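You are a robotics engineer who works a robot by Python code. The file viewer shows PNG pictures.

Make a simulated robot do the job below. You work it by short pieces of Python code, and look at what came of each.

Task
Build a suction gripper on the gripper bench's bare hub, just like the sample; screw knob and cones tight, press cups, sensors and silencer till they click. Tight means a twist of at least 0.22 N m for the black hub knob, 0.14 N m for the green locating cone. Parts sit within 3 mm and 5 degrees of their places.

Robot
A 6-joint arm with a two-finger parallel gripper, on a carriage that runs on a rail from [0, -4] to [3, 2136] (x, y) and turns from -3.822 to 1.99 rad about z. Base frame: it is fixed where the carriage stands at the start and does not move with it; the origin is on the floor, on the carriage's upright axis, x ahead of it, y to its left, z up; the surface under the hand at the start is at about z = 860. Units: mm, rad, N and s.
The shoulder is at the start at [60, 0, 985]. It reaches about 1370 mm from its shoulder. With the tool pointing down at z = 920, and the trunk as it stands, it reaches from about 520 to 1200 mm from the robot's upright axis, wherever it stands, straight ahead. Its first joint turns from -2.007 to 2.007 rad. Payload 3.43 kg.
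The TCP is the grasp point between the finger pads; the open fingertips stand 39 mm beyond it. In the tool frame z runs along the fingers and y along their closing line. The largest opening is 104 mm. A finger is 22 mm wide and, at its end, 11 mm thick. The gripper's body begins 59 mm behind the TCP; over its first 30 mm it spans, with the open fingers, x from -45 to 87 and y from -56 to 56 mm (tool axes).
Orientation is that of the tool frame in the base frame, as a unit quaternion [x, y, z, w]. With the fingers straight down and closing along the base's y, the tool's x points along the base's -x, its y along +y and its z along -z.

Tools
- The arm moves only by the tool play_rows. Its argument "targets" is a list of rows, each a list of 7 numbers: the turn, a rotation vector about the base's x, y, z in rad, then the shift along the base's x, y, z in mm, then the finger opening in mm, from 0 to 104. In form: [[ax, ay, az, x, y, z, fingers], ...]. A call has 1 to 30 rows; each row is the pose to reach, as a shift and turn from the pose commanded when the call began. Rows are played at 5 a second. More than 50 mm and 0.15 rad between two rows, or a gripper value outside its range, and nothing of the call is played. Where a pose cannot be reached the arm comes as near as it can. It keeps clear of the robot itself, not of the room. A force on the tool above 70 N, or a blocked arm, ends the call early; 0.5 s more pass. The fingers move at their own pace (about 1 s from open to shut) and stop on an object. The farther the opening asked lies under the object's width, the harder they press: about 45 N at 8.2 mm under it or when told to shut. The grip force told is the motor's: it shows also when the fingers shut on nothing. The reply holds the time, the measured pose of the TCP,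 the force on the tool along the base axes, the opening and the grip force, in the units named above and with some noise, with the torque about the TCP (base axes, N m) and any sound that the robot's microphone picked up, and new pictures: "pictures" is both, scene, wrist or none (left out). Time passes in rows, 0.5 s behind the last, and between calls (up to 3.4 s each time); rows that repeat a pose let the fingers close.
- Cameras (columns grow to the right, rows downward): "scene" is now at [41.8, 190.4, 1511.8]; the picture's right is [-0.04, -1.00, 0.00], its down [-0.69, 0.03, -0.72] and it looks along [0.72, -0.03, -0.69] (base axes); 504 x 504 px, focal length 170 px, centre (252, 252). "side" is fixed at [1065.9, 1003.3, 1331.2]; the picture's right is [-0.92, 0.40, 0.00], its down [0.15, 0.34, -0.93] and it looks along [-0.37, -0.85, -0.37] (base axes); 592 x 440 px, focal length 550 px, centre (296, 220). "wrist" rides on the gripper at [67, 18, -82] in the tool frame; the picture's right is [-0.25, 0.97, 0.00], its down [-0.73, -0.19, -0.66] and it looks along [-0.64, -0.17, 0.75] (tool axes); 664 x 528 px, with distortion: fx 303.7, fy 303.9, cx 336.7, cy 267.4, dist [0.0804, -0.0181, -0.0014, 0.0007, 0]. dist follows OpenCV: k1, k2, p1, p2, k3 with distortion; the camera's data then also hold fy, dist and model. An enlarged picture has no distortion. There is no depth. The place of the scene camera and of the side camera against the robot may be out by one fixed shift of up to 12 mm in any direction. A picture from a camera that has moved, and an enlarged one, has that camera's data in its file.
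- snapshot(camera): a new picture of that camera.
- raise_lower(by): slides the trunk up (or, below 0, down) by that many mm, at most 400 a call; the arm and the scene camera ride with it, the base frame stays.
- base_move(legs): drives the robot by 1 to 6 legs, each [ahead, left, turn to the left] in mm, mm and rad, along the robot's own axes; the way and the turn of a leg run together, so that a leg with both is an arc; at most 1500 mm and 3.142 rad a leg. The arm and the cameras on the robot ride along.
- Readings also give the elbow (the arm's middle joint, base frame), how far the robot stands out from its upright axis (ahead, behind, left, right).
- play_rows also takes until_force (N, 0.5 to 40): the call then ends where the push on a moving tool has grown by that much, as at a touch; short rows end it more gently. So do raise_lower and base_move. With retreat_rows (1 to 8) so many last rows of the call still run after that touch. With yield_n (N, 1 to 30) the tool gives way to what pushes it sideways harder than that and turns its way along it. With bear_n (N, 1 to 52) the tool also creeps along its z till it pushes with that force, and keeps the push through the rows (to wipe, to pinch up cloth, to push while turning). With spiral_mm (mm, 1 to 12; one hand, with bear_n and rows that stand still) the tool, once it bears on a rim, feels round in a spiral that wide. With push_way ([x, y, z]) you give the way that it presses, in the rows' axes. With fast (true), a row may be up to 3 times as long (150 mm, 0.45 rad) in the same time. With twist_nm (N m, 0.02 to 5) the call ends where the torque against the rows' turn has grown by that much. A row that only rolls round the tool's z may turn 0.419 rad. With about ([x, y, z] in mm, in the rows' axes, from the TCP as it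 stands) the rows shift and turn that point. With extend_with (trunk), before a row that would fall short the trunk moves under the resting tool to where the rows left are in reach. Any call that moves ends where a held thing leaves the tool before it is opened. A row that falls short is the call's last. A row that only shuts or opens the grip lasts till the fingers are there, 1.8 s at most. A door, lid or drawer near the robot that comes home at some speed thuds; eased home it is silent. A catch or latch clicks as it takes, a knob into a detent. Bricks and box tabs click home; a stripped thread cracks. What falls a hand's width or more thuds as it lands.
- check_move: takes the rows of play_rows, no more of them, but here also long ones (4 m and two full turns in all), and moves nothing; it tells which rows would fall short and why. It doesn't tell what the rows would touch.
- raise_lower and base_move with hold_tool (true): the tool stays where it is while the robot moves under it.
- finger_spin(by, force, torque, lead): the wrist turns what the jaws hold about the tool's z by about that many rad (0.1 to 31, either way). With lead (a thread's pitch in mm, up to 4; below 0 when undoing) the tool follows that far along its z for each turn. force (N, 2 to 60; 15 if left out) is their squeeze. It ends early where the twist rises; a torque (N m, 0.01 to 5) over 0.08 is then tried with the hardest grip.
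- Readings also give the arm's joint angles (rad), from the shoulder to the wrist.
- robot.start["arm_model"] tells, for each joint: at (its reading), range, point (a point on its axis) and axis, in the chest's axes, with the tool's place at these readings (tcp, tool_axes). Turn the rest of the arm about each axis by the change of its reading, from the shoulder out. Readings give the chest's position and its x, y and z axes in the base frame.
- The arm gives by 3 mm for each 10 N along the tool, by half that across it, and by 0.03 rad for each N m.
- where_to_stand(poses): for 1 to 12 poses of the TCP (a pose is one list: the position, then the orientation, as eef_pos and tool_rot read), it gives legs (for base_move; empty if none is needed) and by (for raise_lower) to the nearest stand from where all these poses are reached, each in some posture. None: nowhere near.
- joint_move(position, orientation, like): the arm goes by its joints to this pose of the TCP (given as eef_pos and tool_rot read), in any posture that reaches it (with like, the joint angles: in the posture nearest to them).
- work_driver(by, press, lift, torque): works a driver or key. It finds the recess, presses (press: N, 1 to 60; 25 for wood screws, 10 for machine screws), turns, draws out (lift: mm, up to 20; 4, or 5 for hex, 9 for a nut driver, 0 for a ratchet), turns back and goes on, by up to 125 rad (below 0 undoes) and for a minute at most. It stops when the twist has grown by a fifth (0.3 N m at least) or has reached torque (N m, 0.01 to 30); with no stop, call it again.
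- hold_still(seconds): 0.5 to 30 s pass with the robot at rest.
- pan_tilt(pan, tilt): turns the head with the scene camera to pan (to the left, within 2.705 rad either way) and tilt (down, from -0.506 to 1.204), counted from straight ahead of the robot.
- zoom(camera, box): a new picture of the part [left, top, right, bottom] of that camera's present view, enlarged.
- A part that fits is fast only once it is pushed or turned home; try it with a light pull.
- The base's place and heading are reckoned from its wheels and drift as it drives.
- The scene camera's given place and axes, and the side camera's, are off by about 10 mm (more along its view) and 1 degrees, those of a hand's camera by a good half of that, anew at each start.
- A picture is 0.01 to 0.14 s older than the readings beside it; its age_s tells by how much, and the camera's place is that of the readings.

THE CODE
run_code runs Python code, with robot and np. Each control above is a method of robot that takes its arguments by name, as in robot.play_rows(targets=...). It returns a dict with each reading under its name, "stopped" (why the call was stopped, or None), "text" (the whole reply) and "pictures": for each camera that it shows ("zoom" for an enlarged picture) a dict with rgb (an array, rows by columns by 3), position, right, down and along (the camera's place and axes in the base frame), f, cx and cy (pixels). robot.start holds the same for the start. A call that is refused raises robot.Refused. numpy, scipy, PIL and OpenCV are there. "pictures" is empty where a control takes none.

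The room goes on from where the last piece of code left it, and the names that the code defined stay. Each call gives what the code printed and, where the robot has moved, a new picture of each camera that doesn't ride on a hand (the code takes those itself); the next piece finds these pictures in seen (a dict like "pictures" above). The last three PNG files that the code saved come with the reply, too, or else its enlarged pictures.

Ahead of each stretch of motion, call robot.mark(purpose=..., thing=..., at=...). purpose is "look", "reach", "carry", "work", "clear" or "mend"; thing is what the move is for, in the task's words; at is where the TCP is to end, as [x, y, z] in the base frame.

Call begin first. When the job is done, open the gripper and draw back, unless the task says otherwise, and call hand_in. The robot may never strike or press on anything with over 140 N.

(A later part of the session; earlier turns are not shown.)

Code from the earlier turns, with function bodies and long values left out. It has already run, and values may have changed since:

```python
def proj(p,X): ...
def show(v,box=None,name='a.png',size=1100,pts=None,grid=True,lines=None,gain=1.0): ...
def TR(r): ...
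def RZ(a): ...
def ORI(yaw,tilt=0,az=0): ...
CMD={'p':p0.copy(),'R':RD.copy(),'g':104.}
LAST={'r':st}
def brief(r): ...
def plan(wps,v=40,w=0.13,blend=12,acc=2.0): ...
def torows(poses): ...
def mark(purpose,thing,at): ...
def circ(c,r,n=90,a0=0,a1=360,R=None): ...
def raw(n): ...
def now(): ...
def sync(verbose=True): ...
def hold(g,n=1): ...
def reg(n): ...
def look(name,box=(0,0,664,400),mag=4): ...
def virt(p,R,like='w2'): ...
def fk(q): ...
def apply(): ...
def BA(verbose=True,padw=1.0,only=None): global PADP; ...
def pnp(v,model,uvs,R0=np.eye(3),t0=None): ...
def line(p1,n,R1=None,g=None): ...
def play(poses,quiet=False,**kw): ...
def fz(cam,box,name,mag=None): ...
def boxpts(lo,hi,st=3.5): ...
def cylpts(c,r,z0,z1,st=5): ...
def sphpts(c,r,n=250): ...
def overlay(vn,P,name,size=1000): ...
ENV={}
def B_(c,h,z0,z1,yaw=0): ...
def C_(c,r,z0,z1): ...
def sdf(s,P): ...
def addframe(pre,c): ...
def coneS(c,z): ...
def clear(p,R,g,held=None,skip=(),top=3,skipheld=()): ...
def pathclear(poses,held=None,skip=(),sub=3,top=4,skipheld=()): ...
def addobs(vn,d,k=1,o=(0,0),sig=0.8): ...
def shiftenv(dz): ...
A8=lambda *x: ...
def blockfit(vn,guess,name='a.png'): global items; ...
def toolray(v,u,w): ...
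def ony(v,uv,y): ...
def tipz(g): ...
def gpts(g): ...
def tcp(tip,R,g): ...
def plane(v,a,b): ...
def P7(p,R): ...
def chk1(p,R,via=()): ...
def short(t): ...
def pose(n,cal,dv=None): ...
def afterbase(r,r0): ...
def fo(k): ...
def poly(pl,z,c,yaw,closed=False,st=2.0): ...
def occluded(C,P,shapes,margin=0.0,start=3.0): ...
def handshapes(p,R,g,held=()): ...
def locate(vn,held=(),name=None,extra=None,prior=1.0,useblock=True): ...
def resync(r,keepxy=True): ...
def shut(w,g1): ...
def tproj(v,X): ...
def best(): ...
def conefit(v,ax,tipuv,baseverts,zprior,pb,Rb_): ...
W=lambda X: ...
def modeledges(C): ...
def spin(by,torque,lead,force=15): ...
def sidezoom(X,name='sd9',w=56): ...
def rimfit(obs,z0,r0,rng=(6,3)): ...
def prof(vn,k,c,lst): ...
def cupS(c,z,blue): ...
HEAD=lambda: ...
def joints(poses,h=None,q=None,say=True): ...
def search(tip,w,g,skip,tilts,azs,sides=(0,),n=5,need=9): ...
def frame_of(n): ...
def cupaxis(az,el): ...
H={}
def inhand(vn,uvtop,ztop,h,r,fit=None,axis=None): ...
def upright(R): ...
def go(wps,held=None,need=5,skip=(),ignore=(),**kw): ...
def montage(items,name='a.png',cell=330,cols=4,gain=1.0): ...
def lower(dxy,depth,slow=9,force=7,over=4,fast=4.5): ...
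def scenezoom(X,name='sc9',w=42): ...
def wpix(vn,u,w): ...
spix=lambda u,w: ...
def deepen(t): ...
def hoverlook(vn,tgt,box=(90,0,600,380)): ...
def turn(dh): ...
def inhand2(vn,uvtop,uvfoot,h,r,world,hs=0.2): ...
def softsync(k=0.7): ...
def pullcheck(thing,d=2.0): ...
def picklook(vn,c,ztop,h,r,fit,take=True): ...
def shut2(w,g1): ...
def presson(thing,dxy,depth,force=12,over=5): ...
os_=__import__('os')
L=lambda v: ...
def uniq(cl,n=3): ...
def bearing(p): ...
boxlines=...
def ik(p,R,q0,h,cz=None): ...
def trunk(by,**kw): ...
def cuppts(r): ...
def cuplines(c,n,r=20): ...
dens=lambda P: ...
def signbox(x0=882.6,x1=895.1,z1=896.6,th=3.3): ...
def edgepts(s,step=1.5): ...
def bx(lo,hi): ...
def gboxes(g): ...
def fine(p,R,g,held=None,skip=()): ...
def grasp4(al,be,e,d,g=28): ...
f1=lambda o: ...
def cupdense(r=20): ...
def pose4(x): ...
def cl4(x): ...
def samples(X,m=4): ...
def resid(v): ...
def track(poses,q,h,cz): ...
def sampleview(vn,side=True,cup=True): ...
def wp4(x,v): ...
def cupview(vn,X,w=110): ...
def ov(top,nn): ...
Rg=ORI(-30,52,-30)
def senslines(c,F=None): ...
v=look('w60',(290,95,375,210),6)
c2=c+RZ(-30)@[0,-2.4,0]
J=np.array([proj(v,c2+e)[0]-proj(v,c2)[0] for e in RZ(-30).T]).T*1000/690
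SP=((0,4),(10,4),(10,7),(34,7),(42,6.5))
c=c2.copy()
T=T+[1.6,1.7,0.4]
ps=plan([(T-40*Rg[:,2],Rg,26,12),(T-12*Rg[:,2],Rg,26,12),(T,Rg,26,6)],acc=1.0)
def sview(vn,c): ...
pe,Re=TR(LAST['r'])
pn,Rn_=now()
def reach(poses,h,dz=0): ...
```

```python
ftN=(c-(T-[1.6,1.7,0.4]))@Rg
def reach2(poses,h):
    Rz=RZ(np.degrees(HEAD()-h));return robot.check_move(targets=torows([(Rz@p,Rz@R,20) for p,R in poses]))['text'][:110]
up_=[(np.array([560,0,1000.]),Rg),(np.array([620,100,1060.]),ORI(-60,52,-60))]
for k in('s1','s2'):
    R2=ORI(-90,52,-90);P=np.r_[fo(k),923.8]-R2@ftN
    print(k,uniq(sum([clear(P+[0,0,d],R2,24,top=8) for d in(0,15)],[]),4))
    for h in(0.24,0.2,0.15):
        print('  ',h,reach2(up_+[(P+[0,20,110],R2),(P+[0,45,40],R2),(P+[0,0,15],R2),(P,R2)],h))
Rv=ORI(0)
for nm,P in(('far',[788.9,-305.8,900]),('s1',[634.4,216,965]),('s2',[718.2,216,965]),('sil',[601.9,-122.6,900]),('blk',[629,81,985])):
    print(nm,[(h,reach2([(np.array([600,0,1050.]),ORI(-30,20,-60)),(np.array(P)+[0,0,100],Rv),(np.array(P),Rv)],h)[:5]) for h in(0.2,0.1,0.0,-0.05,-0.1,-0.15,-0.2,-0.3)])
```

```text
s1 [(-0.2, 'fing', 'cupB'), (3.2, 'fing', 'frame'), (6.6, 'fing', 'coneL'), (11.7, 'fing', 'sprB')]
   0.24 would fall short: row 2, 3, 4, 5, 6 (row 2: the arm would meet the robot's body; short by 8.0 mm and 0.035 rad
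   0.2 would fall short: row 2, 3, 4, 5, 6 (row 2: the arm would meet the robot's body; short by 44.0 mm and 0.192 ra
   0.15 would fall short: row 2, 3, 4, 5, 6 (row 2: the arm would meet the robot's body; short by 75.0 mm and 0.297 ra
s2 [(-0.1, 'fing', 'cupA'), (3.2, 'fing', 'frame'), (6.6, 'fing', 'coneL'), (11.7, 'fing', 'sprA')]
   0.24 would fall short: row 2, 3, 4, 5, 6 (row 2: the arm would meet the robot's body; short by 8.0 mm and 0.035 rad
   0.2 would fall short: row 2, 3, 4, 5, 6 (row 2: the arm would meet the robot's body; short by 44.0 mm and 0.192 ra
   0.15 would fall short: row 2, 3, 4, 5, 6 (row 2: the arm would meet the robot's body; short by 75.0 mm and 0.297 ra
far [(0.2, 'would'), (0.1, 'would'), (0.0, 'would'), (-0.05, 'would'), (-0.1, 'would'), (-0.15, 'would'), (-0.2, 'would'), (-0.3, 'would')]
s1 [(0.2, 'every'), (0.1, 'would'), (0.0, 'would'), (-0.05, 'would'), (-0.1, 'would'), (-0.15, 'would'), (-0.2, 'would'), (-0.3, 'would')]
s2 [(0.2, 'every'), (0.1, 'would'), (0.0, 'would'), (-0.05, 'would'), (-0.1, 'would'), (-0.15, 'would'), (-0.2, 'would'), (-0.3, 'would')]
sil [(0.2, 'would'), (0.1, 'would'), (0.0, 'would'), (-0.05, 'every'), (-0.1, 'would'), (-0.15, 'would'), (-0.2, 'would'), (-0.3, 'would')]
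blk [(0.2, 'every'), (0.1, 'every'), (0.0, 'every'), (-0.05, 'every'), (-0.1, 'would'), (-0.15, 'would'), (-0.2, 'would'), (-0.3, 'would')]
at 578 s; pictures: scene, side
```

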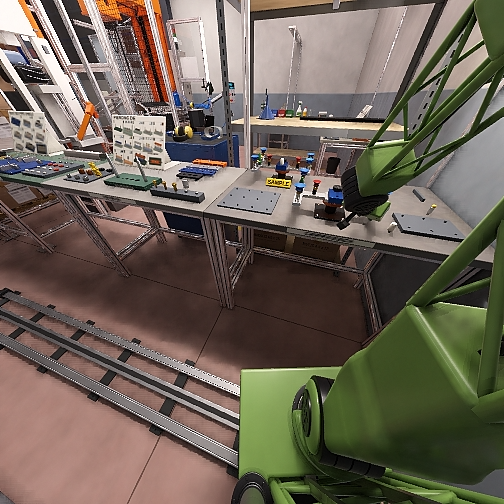

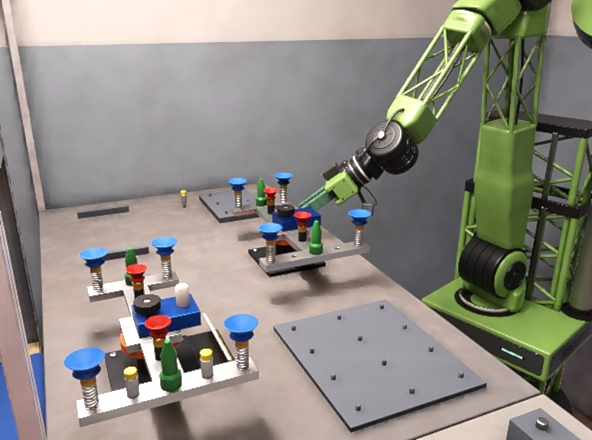

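```python
mark('reach','sensor',T)
r=robot.base_move(legs=[[0,0,-0.14]],hold_tool=True);LAST['r']=r;brief(r);print(HEAD())
v=look('w62',(130,0,560,420),3);p,R=locate('w62',[],'my/loc.bmp')
v=look('w63',(280,100,400,260),6)
show('w63',name='a.png',size=900,lines=[proj(v,x) for x in senslines(c)+boxlines(ENV['frame'][3])],gain=1.2)
J=np.array([proj(v,c+e)[0]-proj(v,c)[0] for e in RZ(-30).T]).T*900/max(v['rgb'].shape);print(J.round(1))
```

```text
t 579.5 pos [577.1 -15.  931.1] cmd [579.66 -13.89 931.57] rot err [-0.5  0.8 -1.3] F [0.1, -0.1, -0.5] T [0.0, 0.03, -0.01] gap 26.3 grip 0.1 q [0.042, 0.005, 0.0, 2.454, -1.745, 0.527, 2.234]  
0.19565008710840145
w62 tool [577.18 -15.85 929.99] -cmd [-2.48 -1.96 -1.58] rot mrad [-2.26  0.78 -1.22]
w62 located: n 47 good 29 dv [ 0.09  0.04  0.31  0.18 -0.07  0.  ] +- [0.87 0.61 0.15] mad 0.69 true-cmd [-2.39 -1.92 -1.27]
w63 tool [577.18 -15.85 929.99] -cmd [-2.48 -1.96 -1.58] rot mrad [-2.26  0.78 -1.22]
[[ 1.8 10.2  2.2]
 [ 4.  -2.8 10.5]]
at 580 s; pictures: scene, side, a.png
```

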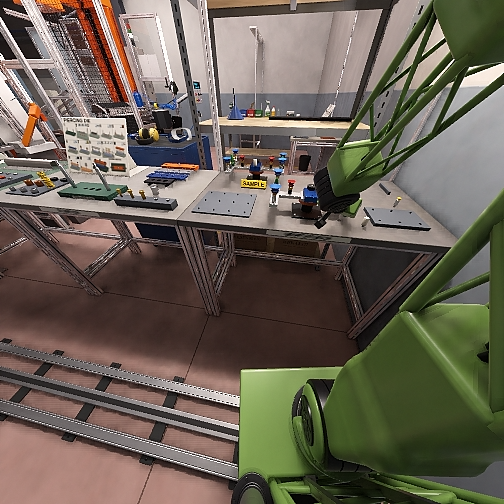

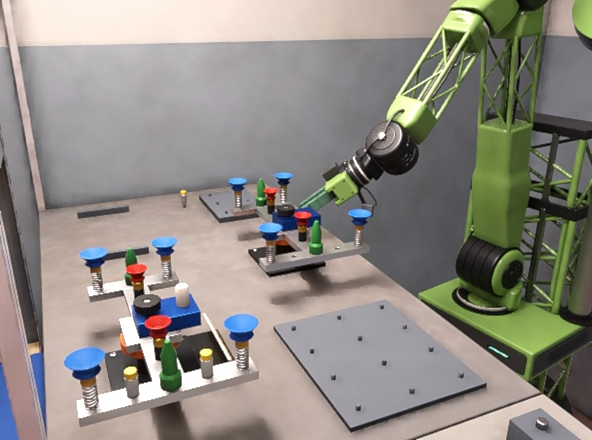

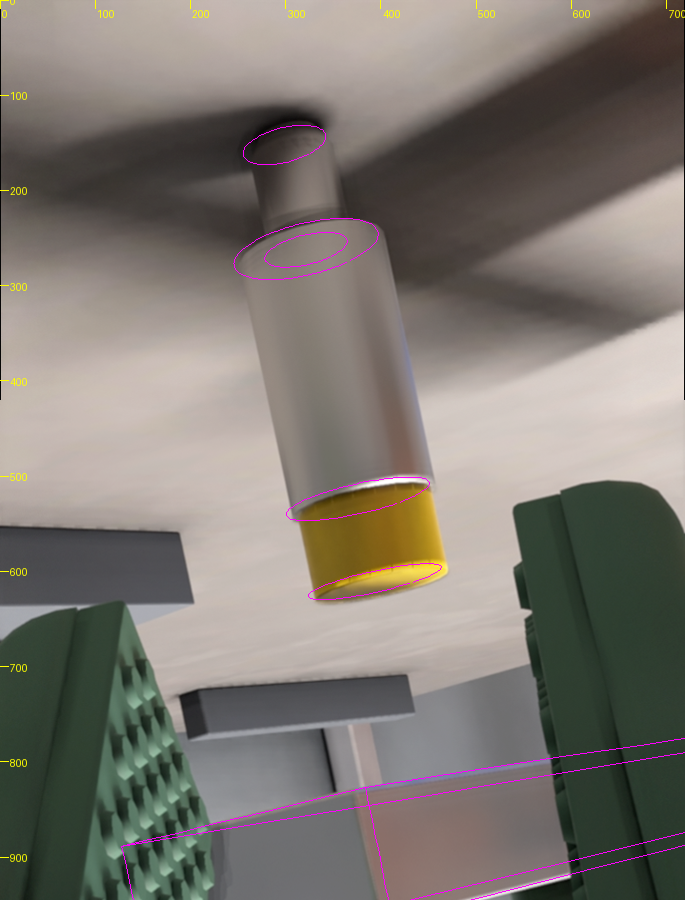

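```python
T=c+RZ(-30)@[-5.5,0.4,0]+[0,0,14.2]-Rg@[11,0,tipz(14)]+[2.3,1.7,1.0]
ps=plan([(T-40*Rg[:,2],Rg,26,12),(T-12*Rg[:,2],Rg,26,12),(T,Rg,26,6)],acc=1.0)
t=robot.check_move(targets=torows(ps))['text'];print(t)
if t.startswith('every'):
    r=play(ps,until_force=5);ft,ax=sview('w64',c+RZ(-30)@[0,0.4,0])
```

```text
every row is in reach
t 582.3 pos [615.7 -37.  895.8] cmd [617.37 -36.19 897.  ] rot err [-0.5  0.8 -1.3] F [0.6, -0.9, 0.5] T [0.01, 0.02, 0.0] gap 26.3 grip 0.1 q [0.108, 0.098, 0.0, 2.445, -1.962, 0.511, 2.421]  
   | joints allow a turn about the tool's z of: [0.524, -5.411]
w64 tool [614.2  -36.52 896.02] -cmd [-3.17 -0.33 -0.98] rot mrad [-2.3   0.45 -0.95]
foot [18.98 -1.44 34.3 ]
px/mm [[-2.8 10.4 -0.1]
 [-9.  -2.4 -5.8]]
at 582 s; pictures: scene, side, a.png
```

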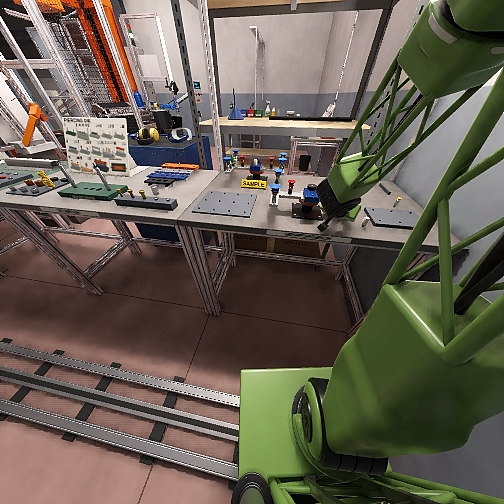

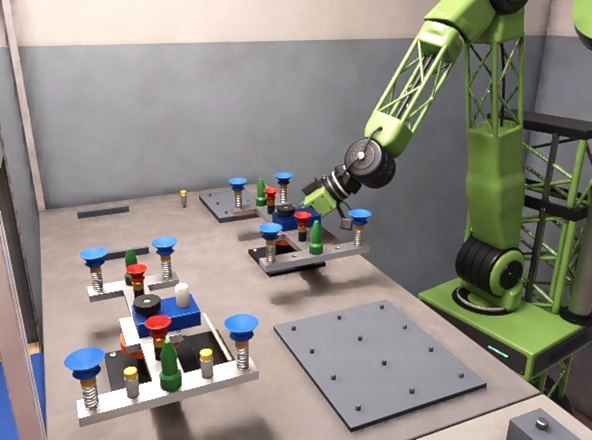

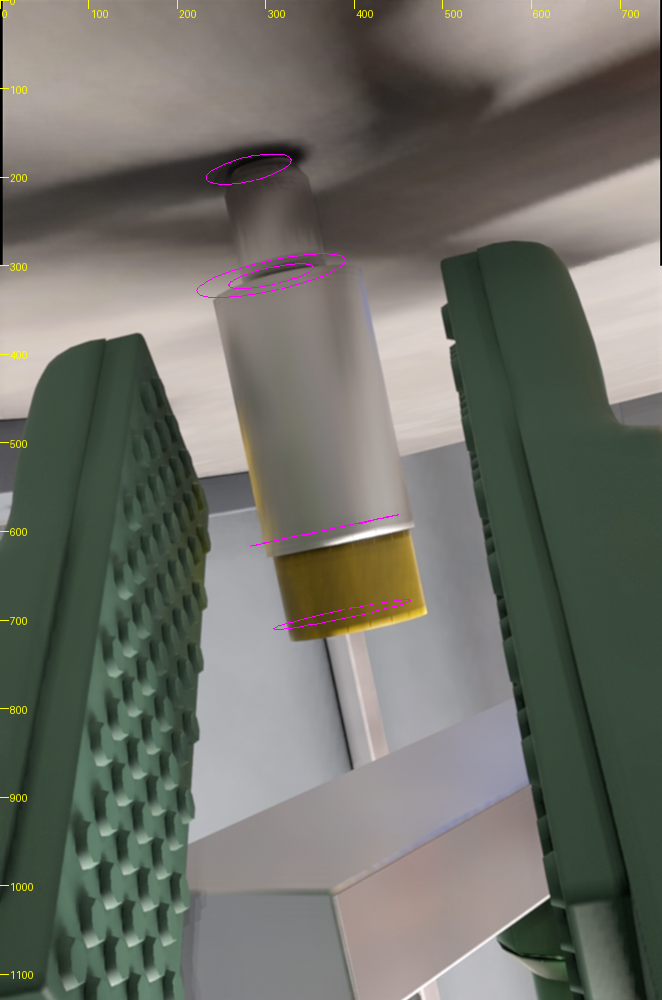

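```python
r=shut(14,5)
v=look('w65',(270,130,420,360),5);pb,Rb=best();ax=Rb.T@[0,0,1.]
ft=ft+1.1*ax;ft[1]=0;print(ft)
show('w65',name='a.png',size=1000,lines=[tproj(v,x) for x in senslines(ft,frame_of(ax))],gain=1.3)
```

```text
t 583.7 pos [615.6 -37.  895.8] cmd [617.37 -36.19 897.  ] rot err [-0.5  0.8 -1.3] F [0.8, 0.0, 1.2] T [-0.05, 0.04, 0.01] gap 13.7 grip 38.7 q [0.108, 0.098, 0.0, 2.445, -1.962, 0.511, 2.421]  
   | mean force: [-0.08, 0.18, -0.32]
   | joints allow a turn about the tool's z of: [0.524, -5.411]
w65 tool [614.19 -36.53 896.02] -cmd [-3.18 -0.34 -0.98] rot mrad [-2.26  0.38 -1.03]
[18.12  0.   33.62]
at 584 s; pictures: scene, side, a.png
```

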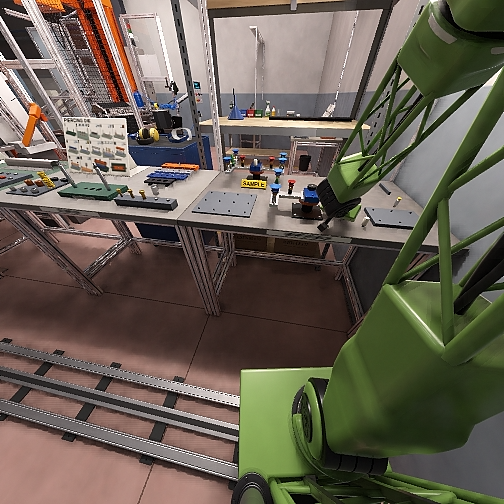

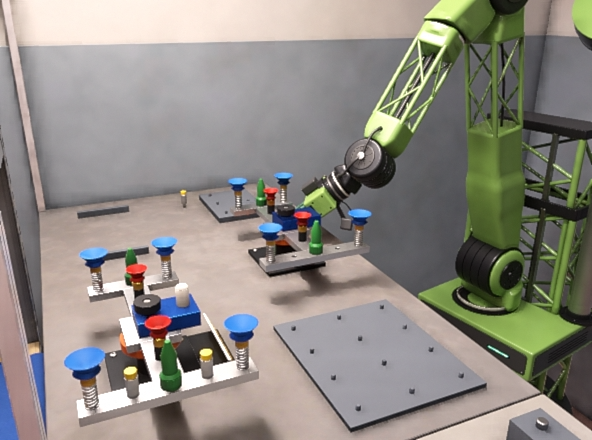

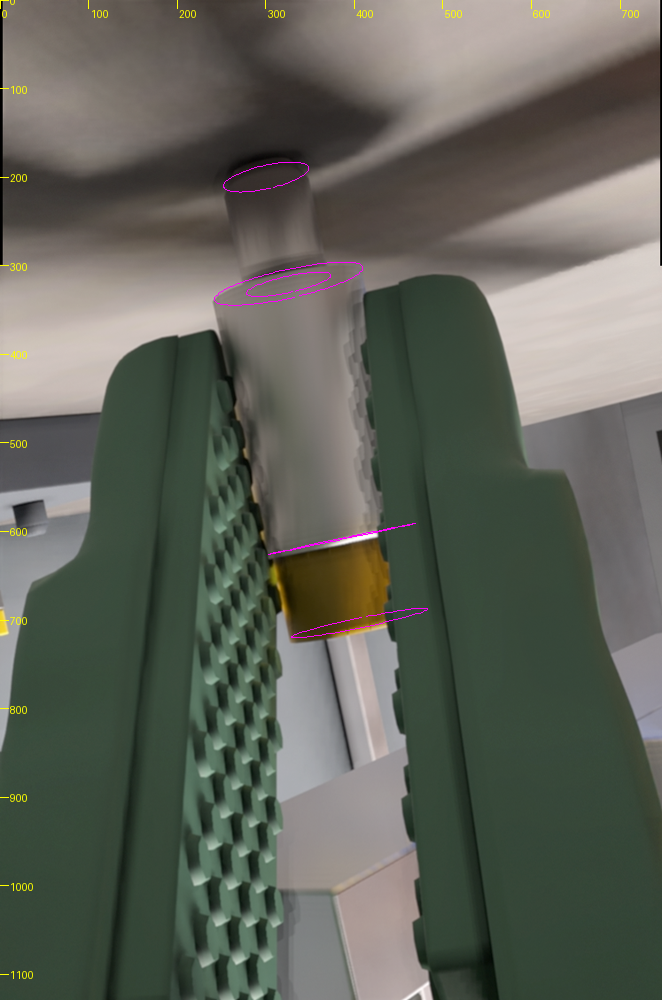

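```python
hd=Rb.T@RZ(-30)@[1,0,0];ft=ft-0.7*hd-0.1*ax
H.update(foot=ft,ax=ax,h=42,r=7,top=ft+42*ax,rf=4,rt=4.5);H['CL']=None
senspts=np.concatenate([circ([0,0,h],rr,16) for h,rr in((0,4),(5,4),(10,7),(16,7),(22,7),(28,7),(34,7),(42,6.5))])
H['pts']=senspts@frame_of(ax).T+ft;H['carry']=H['pts'];ENV.pop('sensN')
p0=CMD['p'].copy();d=RZ(-30)@[-1,0,0]
tgt=np.r_[fo('s2'),933.8];R2=upright(ORI(-90,52,-90));T=tgt+[0,0,4.5]-R2@H['foot']
mark('carry','sensor',T)
r=go([(p0+8*d+[0,0,5],None,None,10),(p0+38*d+[0,0,14],None,None,20),(p0+58*d+[0,0,55],None,None,28),([580,5,1010],ORI(-34,52,-34),None,35),([625,5,1058],ORI(-52,52,-52),None,35)],held=H['pts'],need=4,ignore=('table',))
if r: turn(0.25)
```

```text
[(2.1, 'held', 'table', 0), (5.3, 'fing', 'frame', 0), (7.4, 'held', 'frame', 2), (16.7, 'fing', 'table', 0), (16.9, 'cam', 'table', 0), (19.4, 'body', 'block', 0), (22.9, 'held', 'sprD', 2)]
J1 -0.071..0.108 J4max 2.46 J5 -1.96..-1.10 J6 0.51..0.95 J7 1.82..2.42 | step J5 0.18 J7 0.16 | end [-0.07  0.02  0.    2.09 -1.1   0.95  1.83]
t 586.0 pos [ 620.9    4.5 1055.8] cmd [ 625.    5. 1058.] rot err [4.3 6.  3.1] F [0.3, -0.6, 0.0] T [0.02, -0.03, 0.02] gap 13.7 grip 38.8 q [-0.07, 0.019, 0.0, 2.1, -1.096, 0.951, 1.82]  
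   | joints allow a turn about the tool's z of: [1.047, -4.712]
sweep [(51.2, 'cam', 'cupB', 4), (57.7, 'fing', 'cupB', 6)]
turned 0.25295382523366966 cmd [ 603.86  161.26 1058.  ] eef [601.9, 159.7, 1055.5]
None heading 0.449
at 587 s; pictures: scene, side
```

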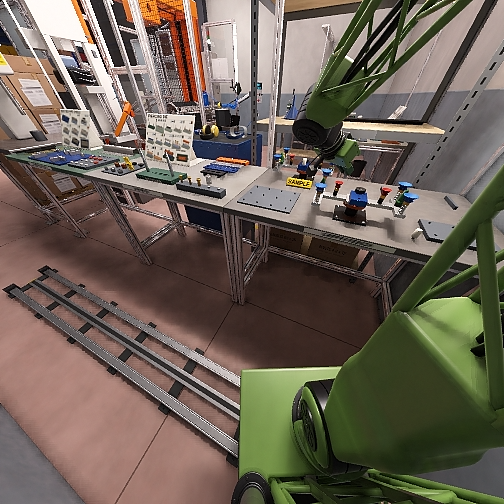

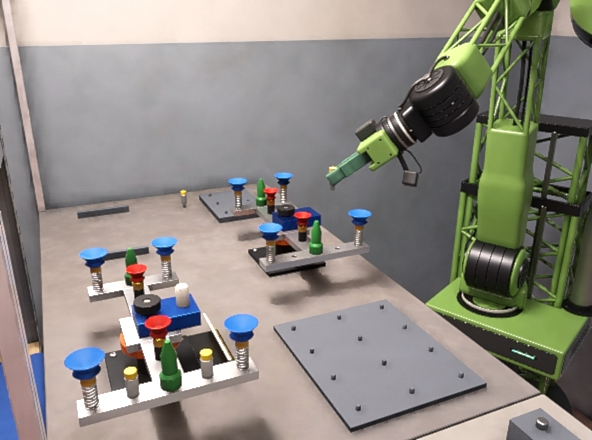

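```python
softsync(0.7);print(CMD['p'])
R2=upright(ORI(-91,52,-91));T=tgt+[0,0,4.5]-R2@H['foot']
r=go([([680,250,1056],ORI(-76,52,-76),None,35),(T+[-2,34,55],R2,None,30),(T+[-1,20,14],R2,None,18),(T+[0,4,1.5],R2,None,12),(T,R2,None,8)],held=H['pts'],need=3)
if r: e=hoverlook('w66',tgt,box=(90,0,600,420))
```

```text
[ 602.52  160.06 1056.26]
[(4.7, 'held', 'frame', 13), (6.7, 'fing', 'cupA', 13), (16.9, 'held', 'cupA', 12), (17.1, 'fing', 'coneL', 13), (19.3, 'fing', 'frame', 13), (21.2, 'fing', 'sprA', 12), (23.5, 'held', 'coneL', 11)]
J1 -0.136..-0.061 J4max 2.10 J5 -1.10..-0.74 J6 0.95..1.69 J7 1.82..2.30 | step J5 0.05 J7 0.06 | end [-0.06  0.46  0.    1.65 -0.75  1.6   2.3 ]
t 590.7 pos [718.6 230.8 973.6] cmd [718.52 230.47 973.37] rot err [3.2 0.4 1. ] F [0.3, -0.2, 0.3] T [0.01, -0.03, -0.01] gap 13.7 grip 39.1 q [-0.061, 0.454, 0.0, 1.653, -0.749, 1.597, 2.302]  
   | joints allow a turn about the tool's z of: [0.698, -5.236]
w66 tool [716.94 230.09 970.84] -cmd [-1.58 -0.38 -2.54] rot mrad [2.23 2.29 0.72]
w66 located: n 135 good 121 dv [ 1.02 -0.22  1.09  0.28 -0.27  0.02] +- [0.31 0.67 0.22] mad 0.47 true-cmd [-0.56 -0.6  -1.45]
foot err [-0.62 -0.51  3.01]
wrist px per mm x,y,z: u [10.8 -2.1  2.3] v [-2.8 -2.7 11.1]
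side px per mm x,y,z: u [-8.4  3.7  0. ] v [ 1.5  3.5 -8.3]
scene px per mm x,y,z: u [ 1.2 -8.9  2.4] v [-3.2 -1.5 -8.5]
at 591 s; pictures: scene, side, a.png
```

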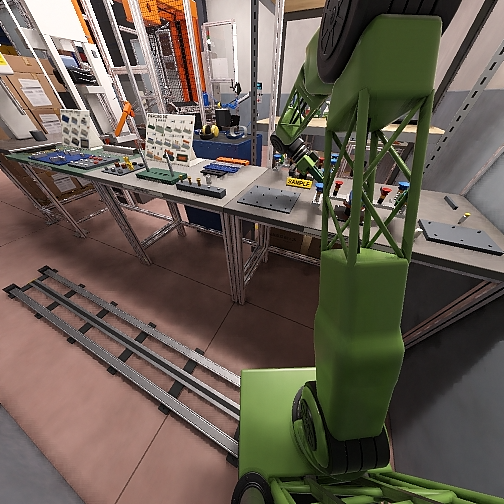

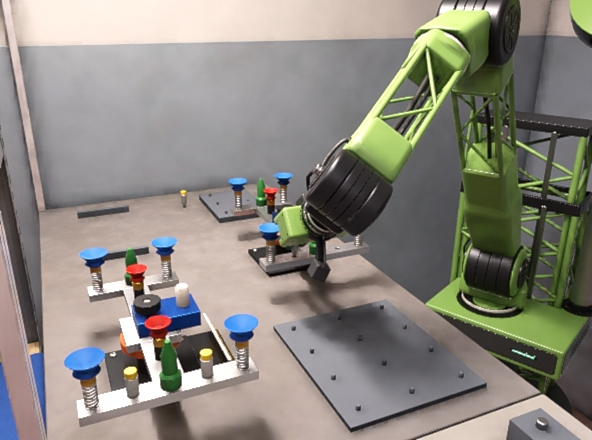

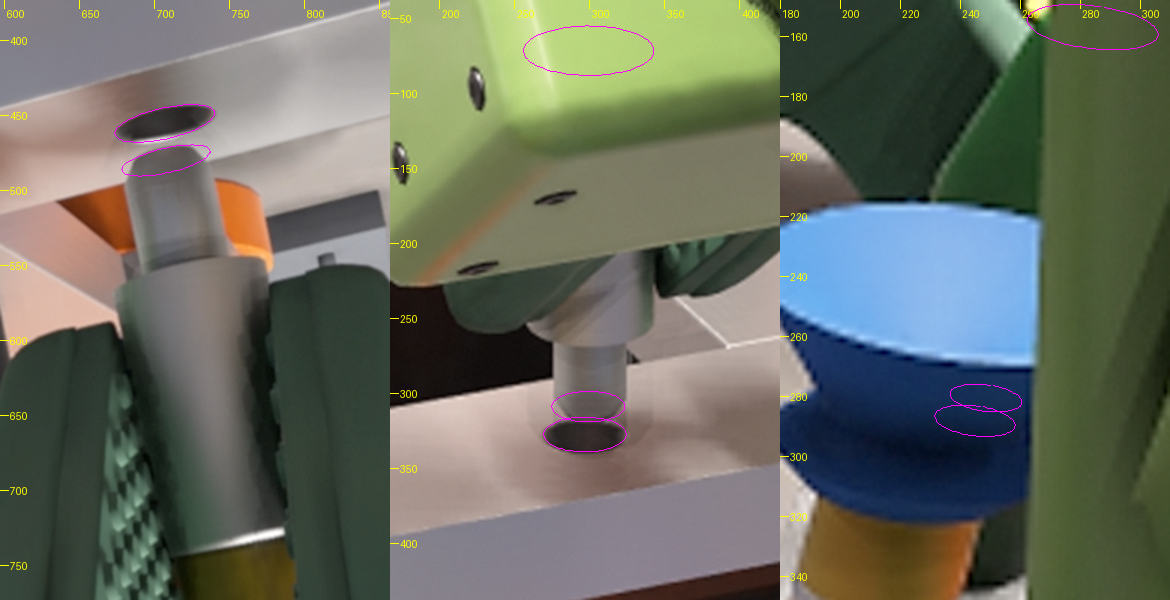

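```python
r=presson('sensor',(0.4,-0.4),13.2,force=12)
sidezoom(np.r_[fo('s2'),945]);show('sd9',name='a.png',size=600,gain=1.2)
look('w67',(270,130,420,360),4);show('w67',name='b.png',size=700,gain=1.3)
```

```text
t 593.0 pos [719.7 230.6 958.3] cmd [718.92 230.07 958.3 ] rot err [ 0.   2.4 -1.5] F [0.7, -1.4, 0.2] T [-0.05, 0.0, -0.02] gap 13.7 grip 38.7 q [-0.061, 0.464, 0.0, 1.669, -0.749, 1.58, 2.318] STOP stopped in row 8: the force on the tool changed by as much as was asked; the commanded pose now lies on the row's line, as far along as the tool got
   | joints allow a turn about the tool's z of: [0.698, -5.236]
   | heard: snap
   | stopped in row 8: the force on the tool changed by as much as was asked; the commanded pose now lies on the row's line, as far along as the tool got
went down 15.1 of 13.2
t 593.6 pos [719.7 230.6 958.4] cmd [718.92 230.07 960.3 ] rot err [3.2 0.4 1. ] F [1.2, -1.9, -7.4] T [0.01, -0.07, 0.01] gap 13.7 grip 39.5 q [-0.061, 0.463, 0.0, 1.669, -0.749, 1.578, 2.318]  
   | mean force: [0.85, -1.84, -5.92]
   | joints allow a turn about the tool's z of: [0.698, -5.236]
w67 tool [717.14 229.88 958.97] -cmd [-1.78 -0.19 -1.33] rot mrad [3.89 2.59 0.72]
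at 594 s; pictures: scene, side, a.png, b.png
```

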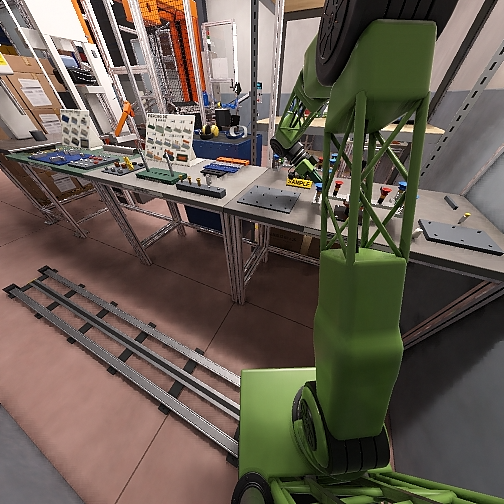

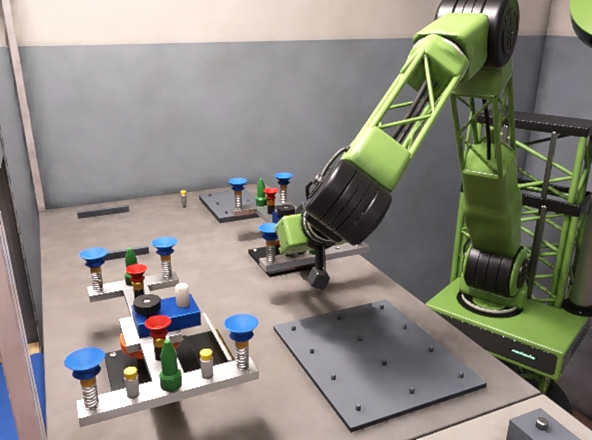

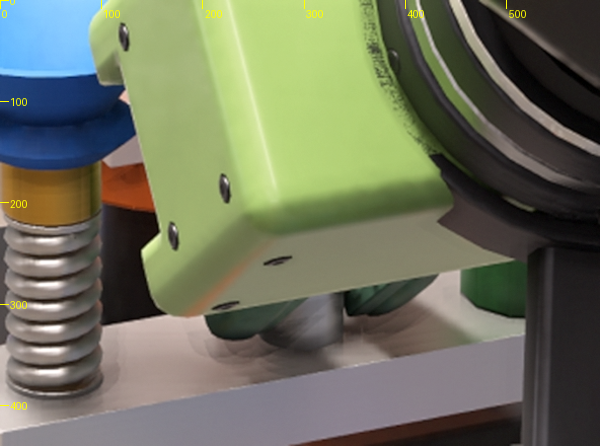

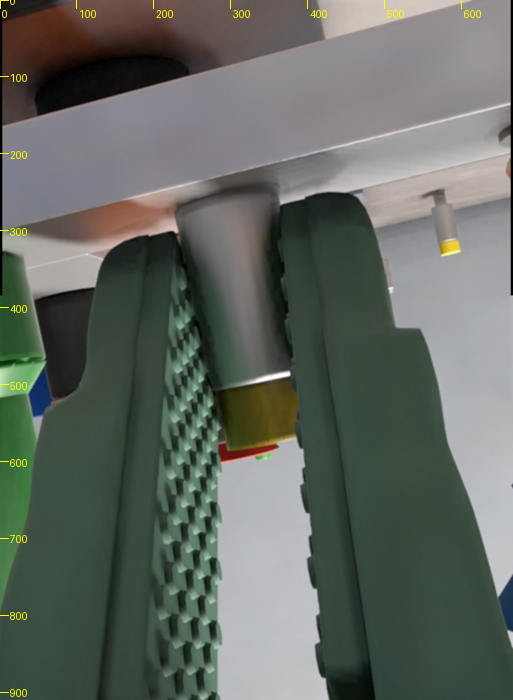

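```python
ENV['sen2']=[C_(fo('s2'),7,934,966)];H.pop('carry',None)
c=np.array([788.9,-305.8,860.2]);Rv=ORI(-15);Tg=tcp(c+[0,0,16],Rv,14)
mark('clear','sensor',CMD['p']+[0,40,40]);play(hold(21))
p0=CMD['p'].copy();z=CMD['R'][:,2];dh=-0.70;a=RZ(np.degrees(-dh))
mark('reach','sensor',Tg)
r=go([(p0+[0,22,7],None,21,14),(p0+[3,48,32],None,23,24),(p0+[25,62,82],ORI(-72,38,-80),26),(a@np.r_[Tg[:2],1045],a@Rv,30)],need=2.5,ignore=('sen2',),w=0.14)
if r:
    turn(dh)
    s=scenezoom(c+[0,0,20]);show('sc9',name='a.png',size=600,lines=[proj(s,x) for x in senslines(c)])
    s=sidezoom(c+[0,0,20]);show('sd9',name='b.png',size=700,lines=[proj(s,x) for x in senslines(c)])
    v=look('w68',(250,30,420,200),4);show('w68',name='c.png',size=700,lines=[proj(v,x) for x in senslines(c)])
```

```text
t 594.6 pos [719.7 230.5 958.4] cmd [718.92 230.07 960.3 ] rot err [3.2 0.4 1. ] F [0.0, 0.8, -0.1] T [0.03, -0.03, 0.0] gap 21.3 grip 0.1 q [-0.061, 0.463, 0.0, 1.669, -0.749, 1.578, 2.318]  
   | mean force: [0.14, -0.27, -0.79]
   | joints allow a turn about the tool's z of: [0.698, -5.236]
[(3.1, 'fing', 'sen2', 0), (4.4, 'fing', 'cupA', 0), (4.5, 'fing', 'frame', 0), (8.5, 'fing', 'coneL', 0), (12.8, 'fing', 'sprA', 0), (14.6, 'fing', 'stemA', 0)]
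J1 -0.107..0.128 J4max 1.67 J5 -0.75..-0.00 J6 1.23..1.66 J7 -0.12..2.32 | step J5 0.06 J7 0.17 | end [ 0.13  0.43  0.    1.35 -0.    1.36 -0.12]
t 599.3 pos [ 799.3  274.2 1045.9] cmd [ 800.39  274.33 1045.  ] rot err [ 0.9 -3.9  1.3] F [0.2, -0.7, 0.5] T [-0.01, -0.01, -0.01] gap 29.3 grip 0.0 q [0.129, 0.422, 0.0, 1.356, 0.0, 1.361, -0.119]  
   | joints allow a turn about the tool's z of: [3.142, -2.793]
sweep [(34.6, 'fing', 'cupA', 0)]
turned -0.6941774031439673 cmd [ 790.67 -301.2  1045.  ] eef [789.7, -300.9, 1046.0]
None heading -0.245
w68 tool [ 789.6  -300.36 1045.8 ] -cmd [-1.07  0.84  0.8 ] rot mrad [ 0.12 -1.65  2.97]
at 602 s; pictures: scene, side, a.png, b.png, c.png
```

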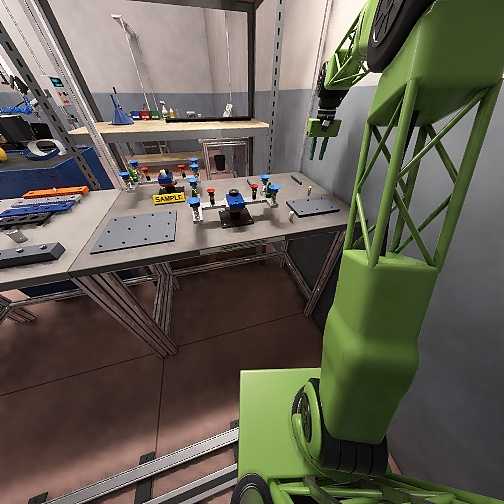

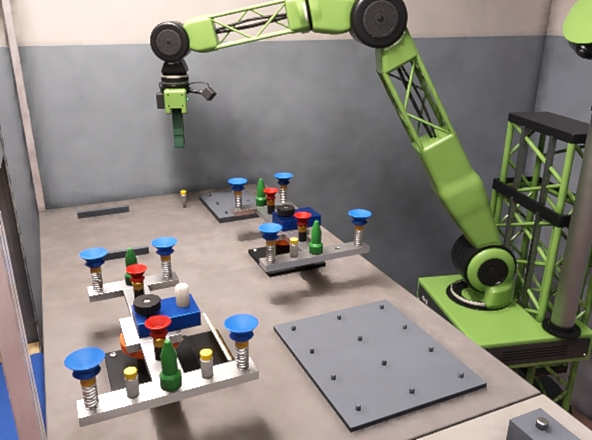

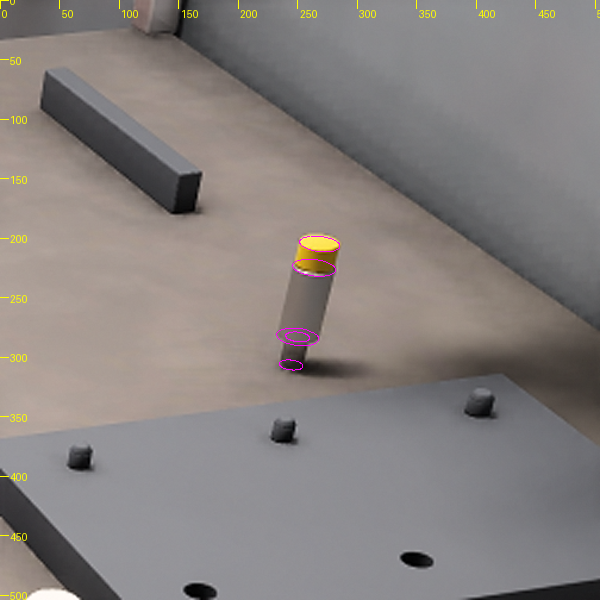

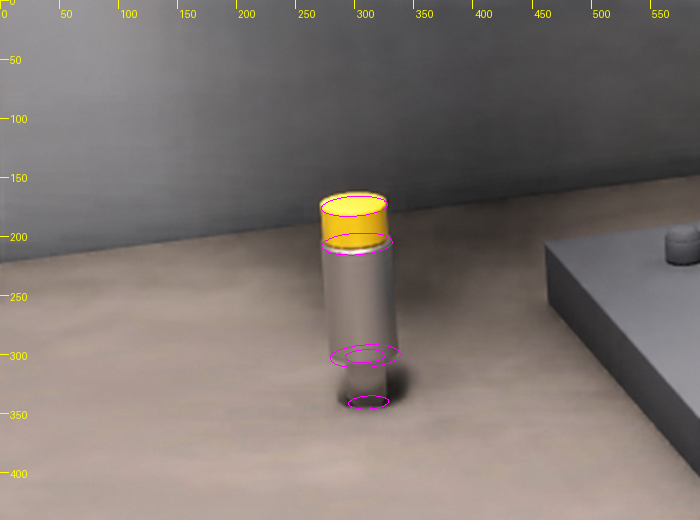

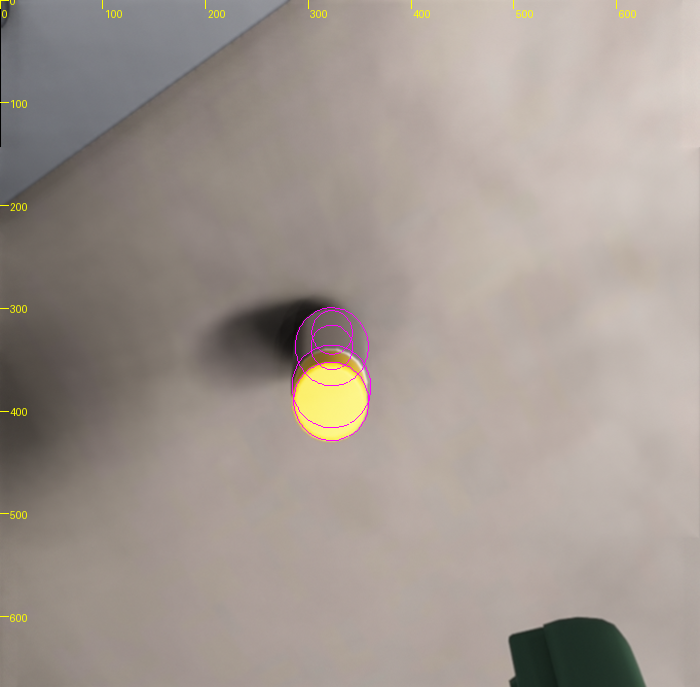

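```python
T=Tg+[0.8,-0.4,0]
r=go([(T+[0,0,110],Rv,30),(T+[0,0,40],Rv,30),(T,Rv,30,16)],ignore=('sensF',))
if r:
    H['rf']=4;picklook('w69',c,902.2,42,7,6.4)
```

```text
[(7.1, 'fing', 'sensF', 4), (12.8, 'fing', 'table', 6), (33.3, 'fing', 'tray2', 6), (51.2, 'body', 'sensF', 6), (69.8, 'wrist', 'wall', 2)]
J1 0.129..0.134 J4max 1.59 J5 -0.00..0.00 J6 1.07..1.36 J7 -0.12..-0.12 | step J5 0.00 J7 0.00 | end [ 0.13  0.48  0.    1.59  0.    1.07 -0.12]
t 603.2 pos [ 789.3 -306.   898.6] cmd [ 789.7 -306.2  897.2] rot err [ 2.  -0.3 -1.1] F [0.3, 0.6, -0.1] T [0.03, 0.0, 0.0] gap 29.3 grip 0.0 q [0.134, 0.48, 0.0, 1.587, 0.0, 1.075, -0.115]  
   | joints allow a turn about the tool's z of: [3.142, -2.793]
w69 tool [ 787.45 -306.09  898.5 ] -cmd [-2.25  0.11  1.3 ] rot mrad [-0.9   0.52 -1.92]
rim r 6.39 mad 0.27
top in tool [ 0.18 -0.63 -4.1 ] foot [ 0.17 -0.64 37.9 ] axis [ 0.  0. -1.]
at 603 s; pictures: scene, side, a.png
```

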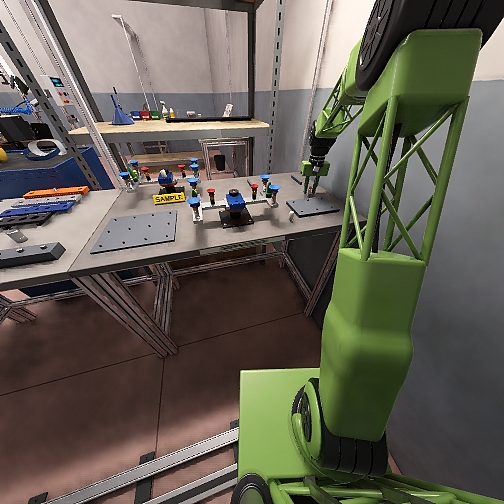

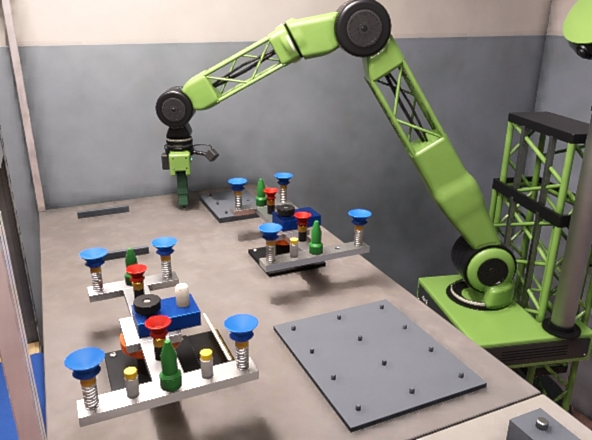

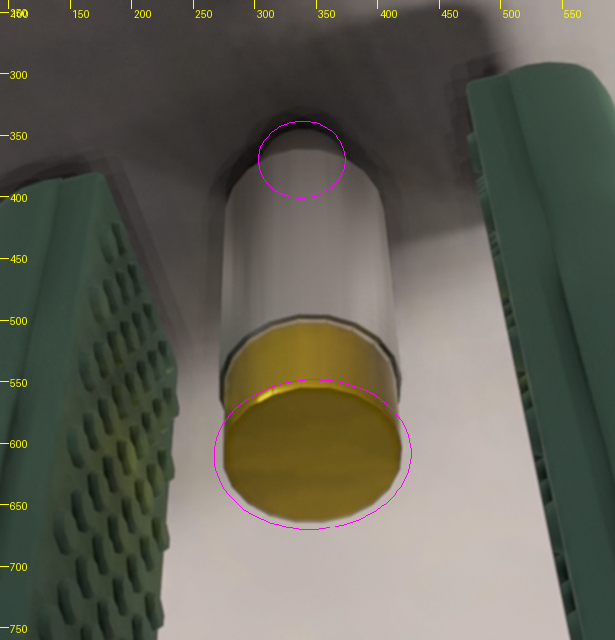

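```python
r=shut2(14,5)
picklook('w70',c,902.2,42,7,6.4);os_.replace('a.png','b.png')
assert 12<r['finger_gap']<15 and abs(H['top'][1])<0.6
H['pts']=senspts@frame_of(H['ax']).T+H['foot'];H['carry']=H['pts'];ENV.pop('sensF');H['rt']=4.5
tgt=np.r_[fo('s1'),933.8];R2=upright(ORI(8));T=tgt+[0,0,4.5]-R2@H['foot'];p0=CMD['p'].copy()
mark('carry','sensor',T);dh=0.45;a=RZ(-np.degrees(dh))
r=go([(p0+[0,0,50],None,None,28),(p0+[-30,25,125],None,None),(a@np.r_[T[:2],1048],a@R2,None)],held=H['pts'],need=4,ignore=('table',))
if r:
    turn(dh)
    r=go([(T+[0,0,60],R2,None,25),(T+[0,0,20],R2,None,25),(T,R2,None,12)],held=H['pts'],need=3)
    if r: e=hoverlook('w71',tgt)
```

```text
shift -0.62787948594044
t 605.0 pos [ 789.2 -306.   898.6] cmd [ 789.54 -306.81  897.2 ] rot err [ 2.  -0.3 -1.1] F [0.9, -0.2, -0.2] T [0.01, 0.0, -0.05] gap 13.6 grip 44.7 q [0.134, 0.48, 0.0, 1.587, 0.0, 1.075, -0.115]  
   | mean force: [0.08, -0.04, 0.0]
   | joints allow a turn about the tool's z of: [3.142, -2.793]
w70 tool [ 787.35 -306.1   898.4 ] -cmd [-2.19  0.71  1.2 ] rot mrad [-0.98  0.51 -1.97]
rim r 6.41 mad 0.37
top in tool [-0.26 -0.2  -4.13] foot [-0.27 -0.21 37.87] axis [ 0.  0. -1.]
[(1.2, 'held', 'table', 0), (19.9, 'fing', 'table', 0), (28.4, 'held', 'coneR', 10), (30.8, 'held', 'cupD', 10), (37.0, 'fing', 'tray2', 0), (38.7, 'fing', 'cupD', 10), (39.6, 'fing', 'coneR', 10)]
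J1 -0.136..0.135 J4max 1.74 J5 -0.00..0.00 J6 1.07..1.27 J7 -0.12..0.20 | step J5 0.00 J7 0.06 | end [-0.14  0.17  0.    1.74  0.    1.23  0.2 ]
t 607.7 pos [ 663.   -81.5 1049.1] cmd [ 665.02  -81.22 1048.  ] rot err [-0.3 -0.1  1.1] F [-0.6, 0.9, -0.5] T [-0.01, 0.01, -0.02] gap 13.6 grip 44.7 q [-0.134, 0.166, 0.0, 1.742, 0.002, 1.234, 0.199]  
   | joints allow a turn about the tool's z of: [2.793, -3.142]
sweep [(19.3, 'held', 'coneR', 0), (24.7, 'held', 'cupB', 6), (25.7, 'held', 'cupD', 0), (26.1, 'held', 'cupRR', 1)]
turned 0.4552903077499632 cmd [ 632.99  219.48 1048.  ] eef [633.5, 219.2, 1050.5]
None heading 0.21
[(4.7, 'held', 'frame', 5), (11.0, 'fing', 'cupB', 2), (15.7, 'held', 'cupB', 2), (19.5, 'fing', 'coneL', 5), (22.7, 'held', 'coneL', 4), (23.0, 'fing', 'sprB', 4), (28.5, 'fing', 'stemB', 2)]
J1 -0.134..-0.130 J4max 1.86 J5 0.00..0.00 J6 1.08..1.23 J7 0.20..0.20 | step J5 0.00 J7 0.00 | end [-0.13  0.2   0.    1.86  0.    1.08  0.2 ]
t 611.1 pos [633.6 215.  978.5] cmd [634.15 216.13 976.17] rot err [ 1.7 -0.1  6.6] F [0.1, 0.3, -0.6] T [0.03, -0.03, -0.02] gap 13.6 grip 44.8 q [-0.129, 0.197, 0.0, 1.861, 0.002, 1.082, 0.192]  
   | joints allow a turn about the tool's z of: [2.793, -3.142]
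w71 tool [633.23 215.66 977.6 ] -cmd [-0.92 -0.47  1.43] rot mrad [-1.51 -0.1   9.79]
w71 located: n 117 good 99 dv [-0.33 -0.88  1.28 -0.2  -0.08  0.29] +- [0.17 0.22 0.24] mad 0.53 true-cmd [-1.25 -1.35  2.71]
foot err [-1.25 -1.41  7.21]
wrist px per mm x,y,z: u [ 1.  10.   0.2] v [ 8.8 -1.   5.1]
side px per mm x,y,z: u [-7.8  4.2  0.3] v [ 1.4  3.3 -8.1]
scene px per mm x,y,z: u [ 0.7 -9.4  1. ] v [-4.  -0.8 -9. ]
at 611 s; pictures: scene, side, b.png, a.png
```

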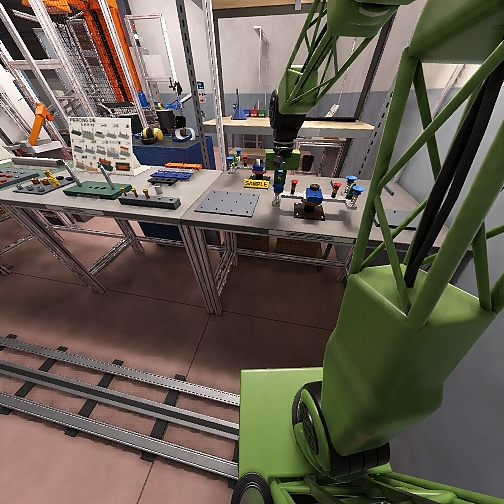

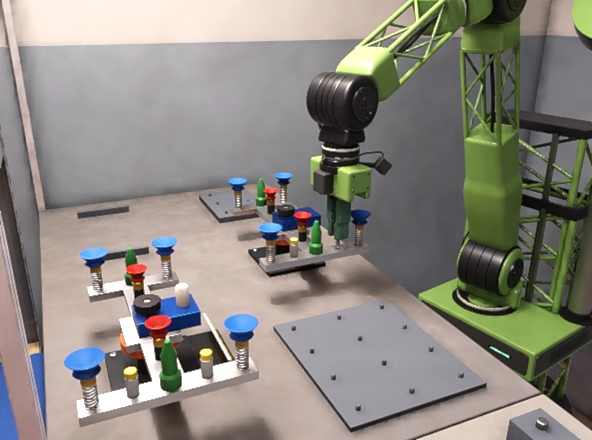

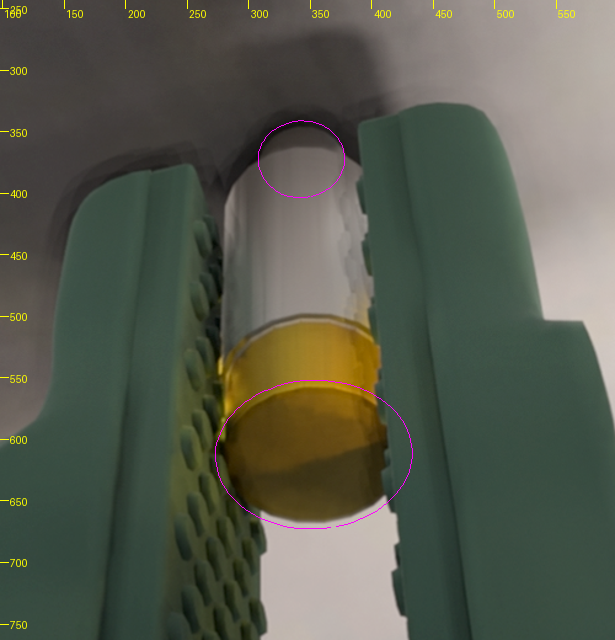

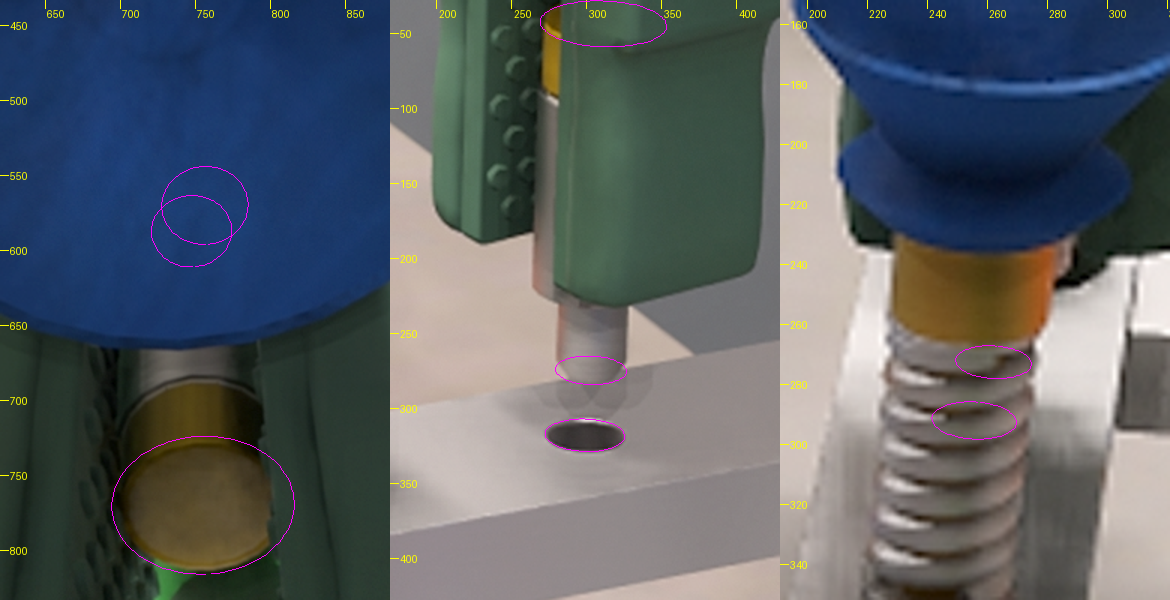

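```python
r=presson('sensor',(1.35,1.35),17.2,force=12)
sidezoom(np.r_[fo('s1'),945]);show('sd9',name='a.png',size=600,gain=1.2)
cs=np.array([601.9,-122.6,860.2]);SIL=lambda c,F=np.eye(3):[circ(np.array(c)+h*F[:,2],rr,R=F) for h,rr in((0,4),(10,9),(38,9))]
s=scenezoom(cs+[0,0,20]);show('sc9',name='b.png',size=600,lines=[proj(s,x) for x in SIL(cs)])
s=sidezoom(np.array([937.8,340.3,965]),'sd8');show('sd8',name='c.png',size=600,lines=[proj(s,x) for x in SIL([937.8,340.3,945.5])])
```

```text
t 613.5 pos [633.9 216.3 961.1] cmd [635.5  217.48 961.1 ] rot err [-0.1 -2.2  4.6] F [0.5, 0.7, 0.0] T [-0.03, -0.02, -0.01] gap 13.6 grip 44.7 q [-0.131, 0.209, 0.0, 1.883, 0.0, 1.047, 0.199] STOP stopped in row 9: the force on the tool changed by as much as was asked; the commanded pose now lies on the row's line, as far along as the tool got
   | joints allow a turn about the tool's z of: [2.793, -3.142]
   | heard: snap
   | stopped in row 9: the force on the tool changed by as much as was asked; the commanded pose now lies on the row's line, as far along as the tool got
went down 15.1 of 17.2
t 614.2 pos [633.9 216.3 961.1] cmd [635.5  217.48 963.1 ] rot err [-0.1 -2.2  4.6] F [-0.4, -0.5, -6.0] T [0.0, 0.01, 0.03] gap 13.6 grip 44.8 q [-0.131, 0.209, 0.0, 1.883, 0.0, 1.047, 0.199]  
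   | mean force: [-0.37, -0.08, -6.07]
   | joints allow a turn about the tool's z of: [2.793, -3.142]
at 614 s; pictures: scene, side, a.png, b.png, c.png
```

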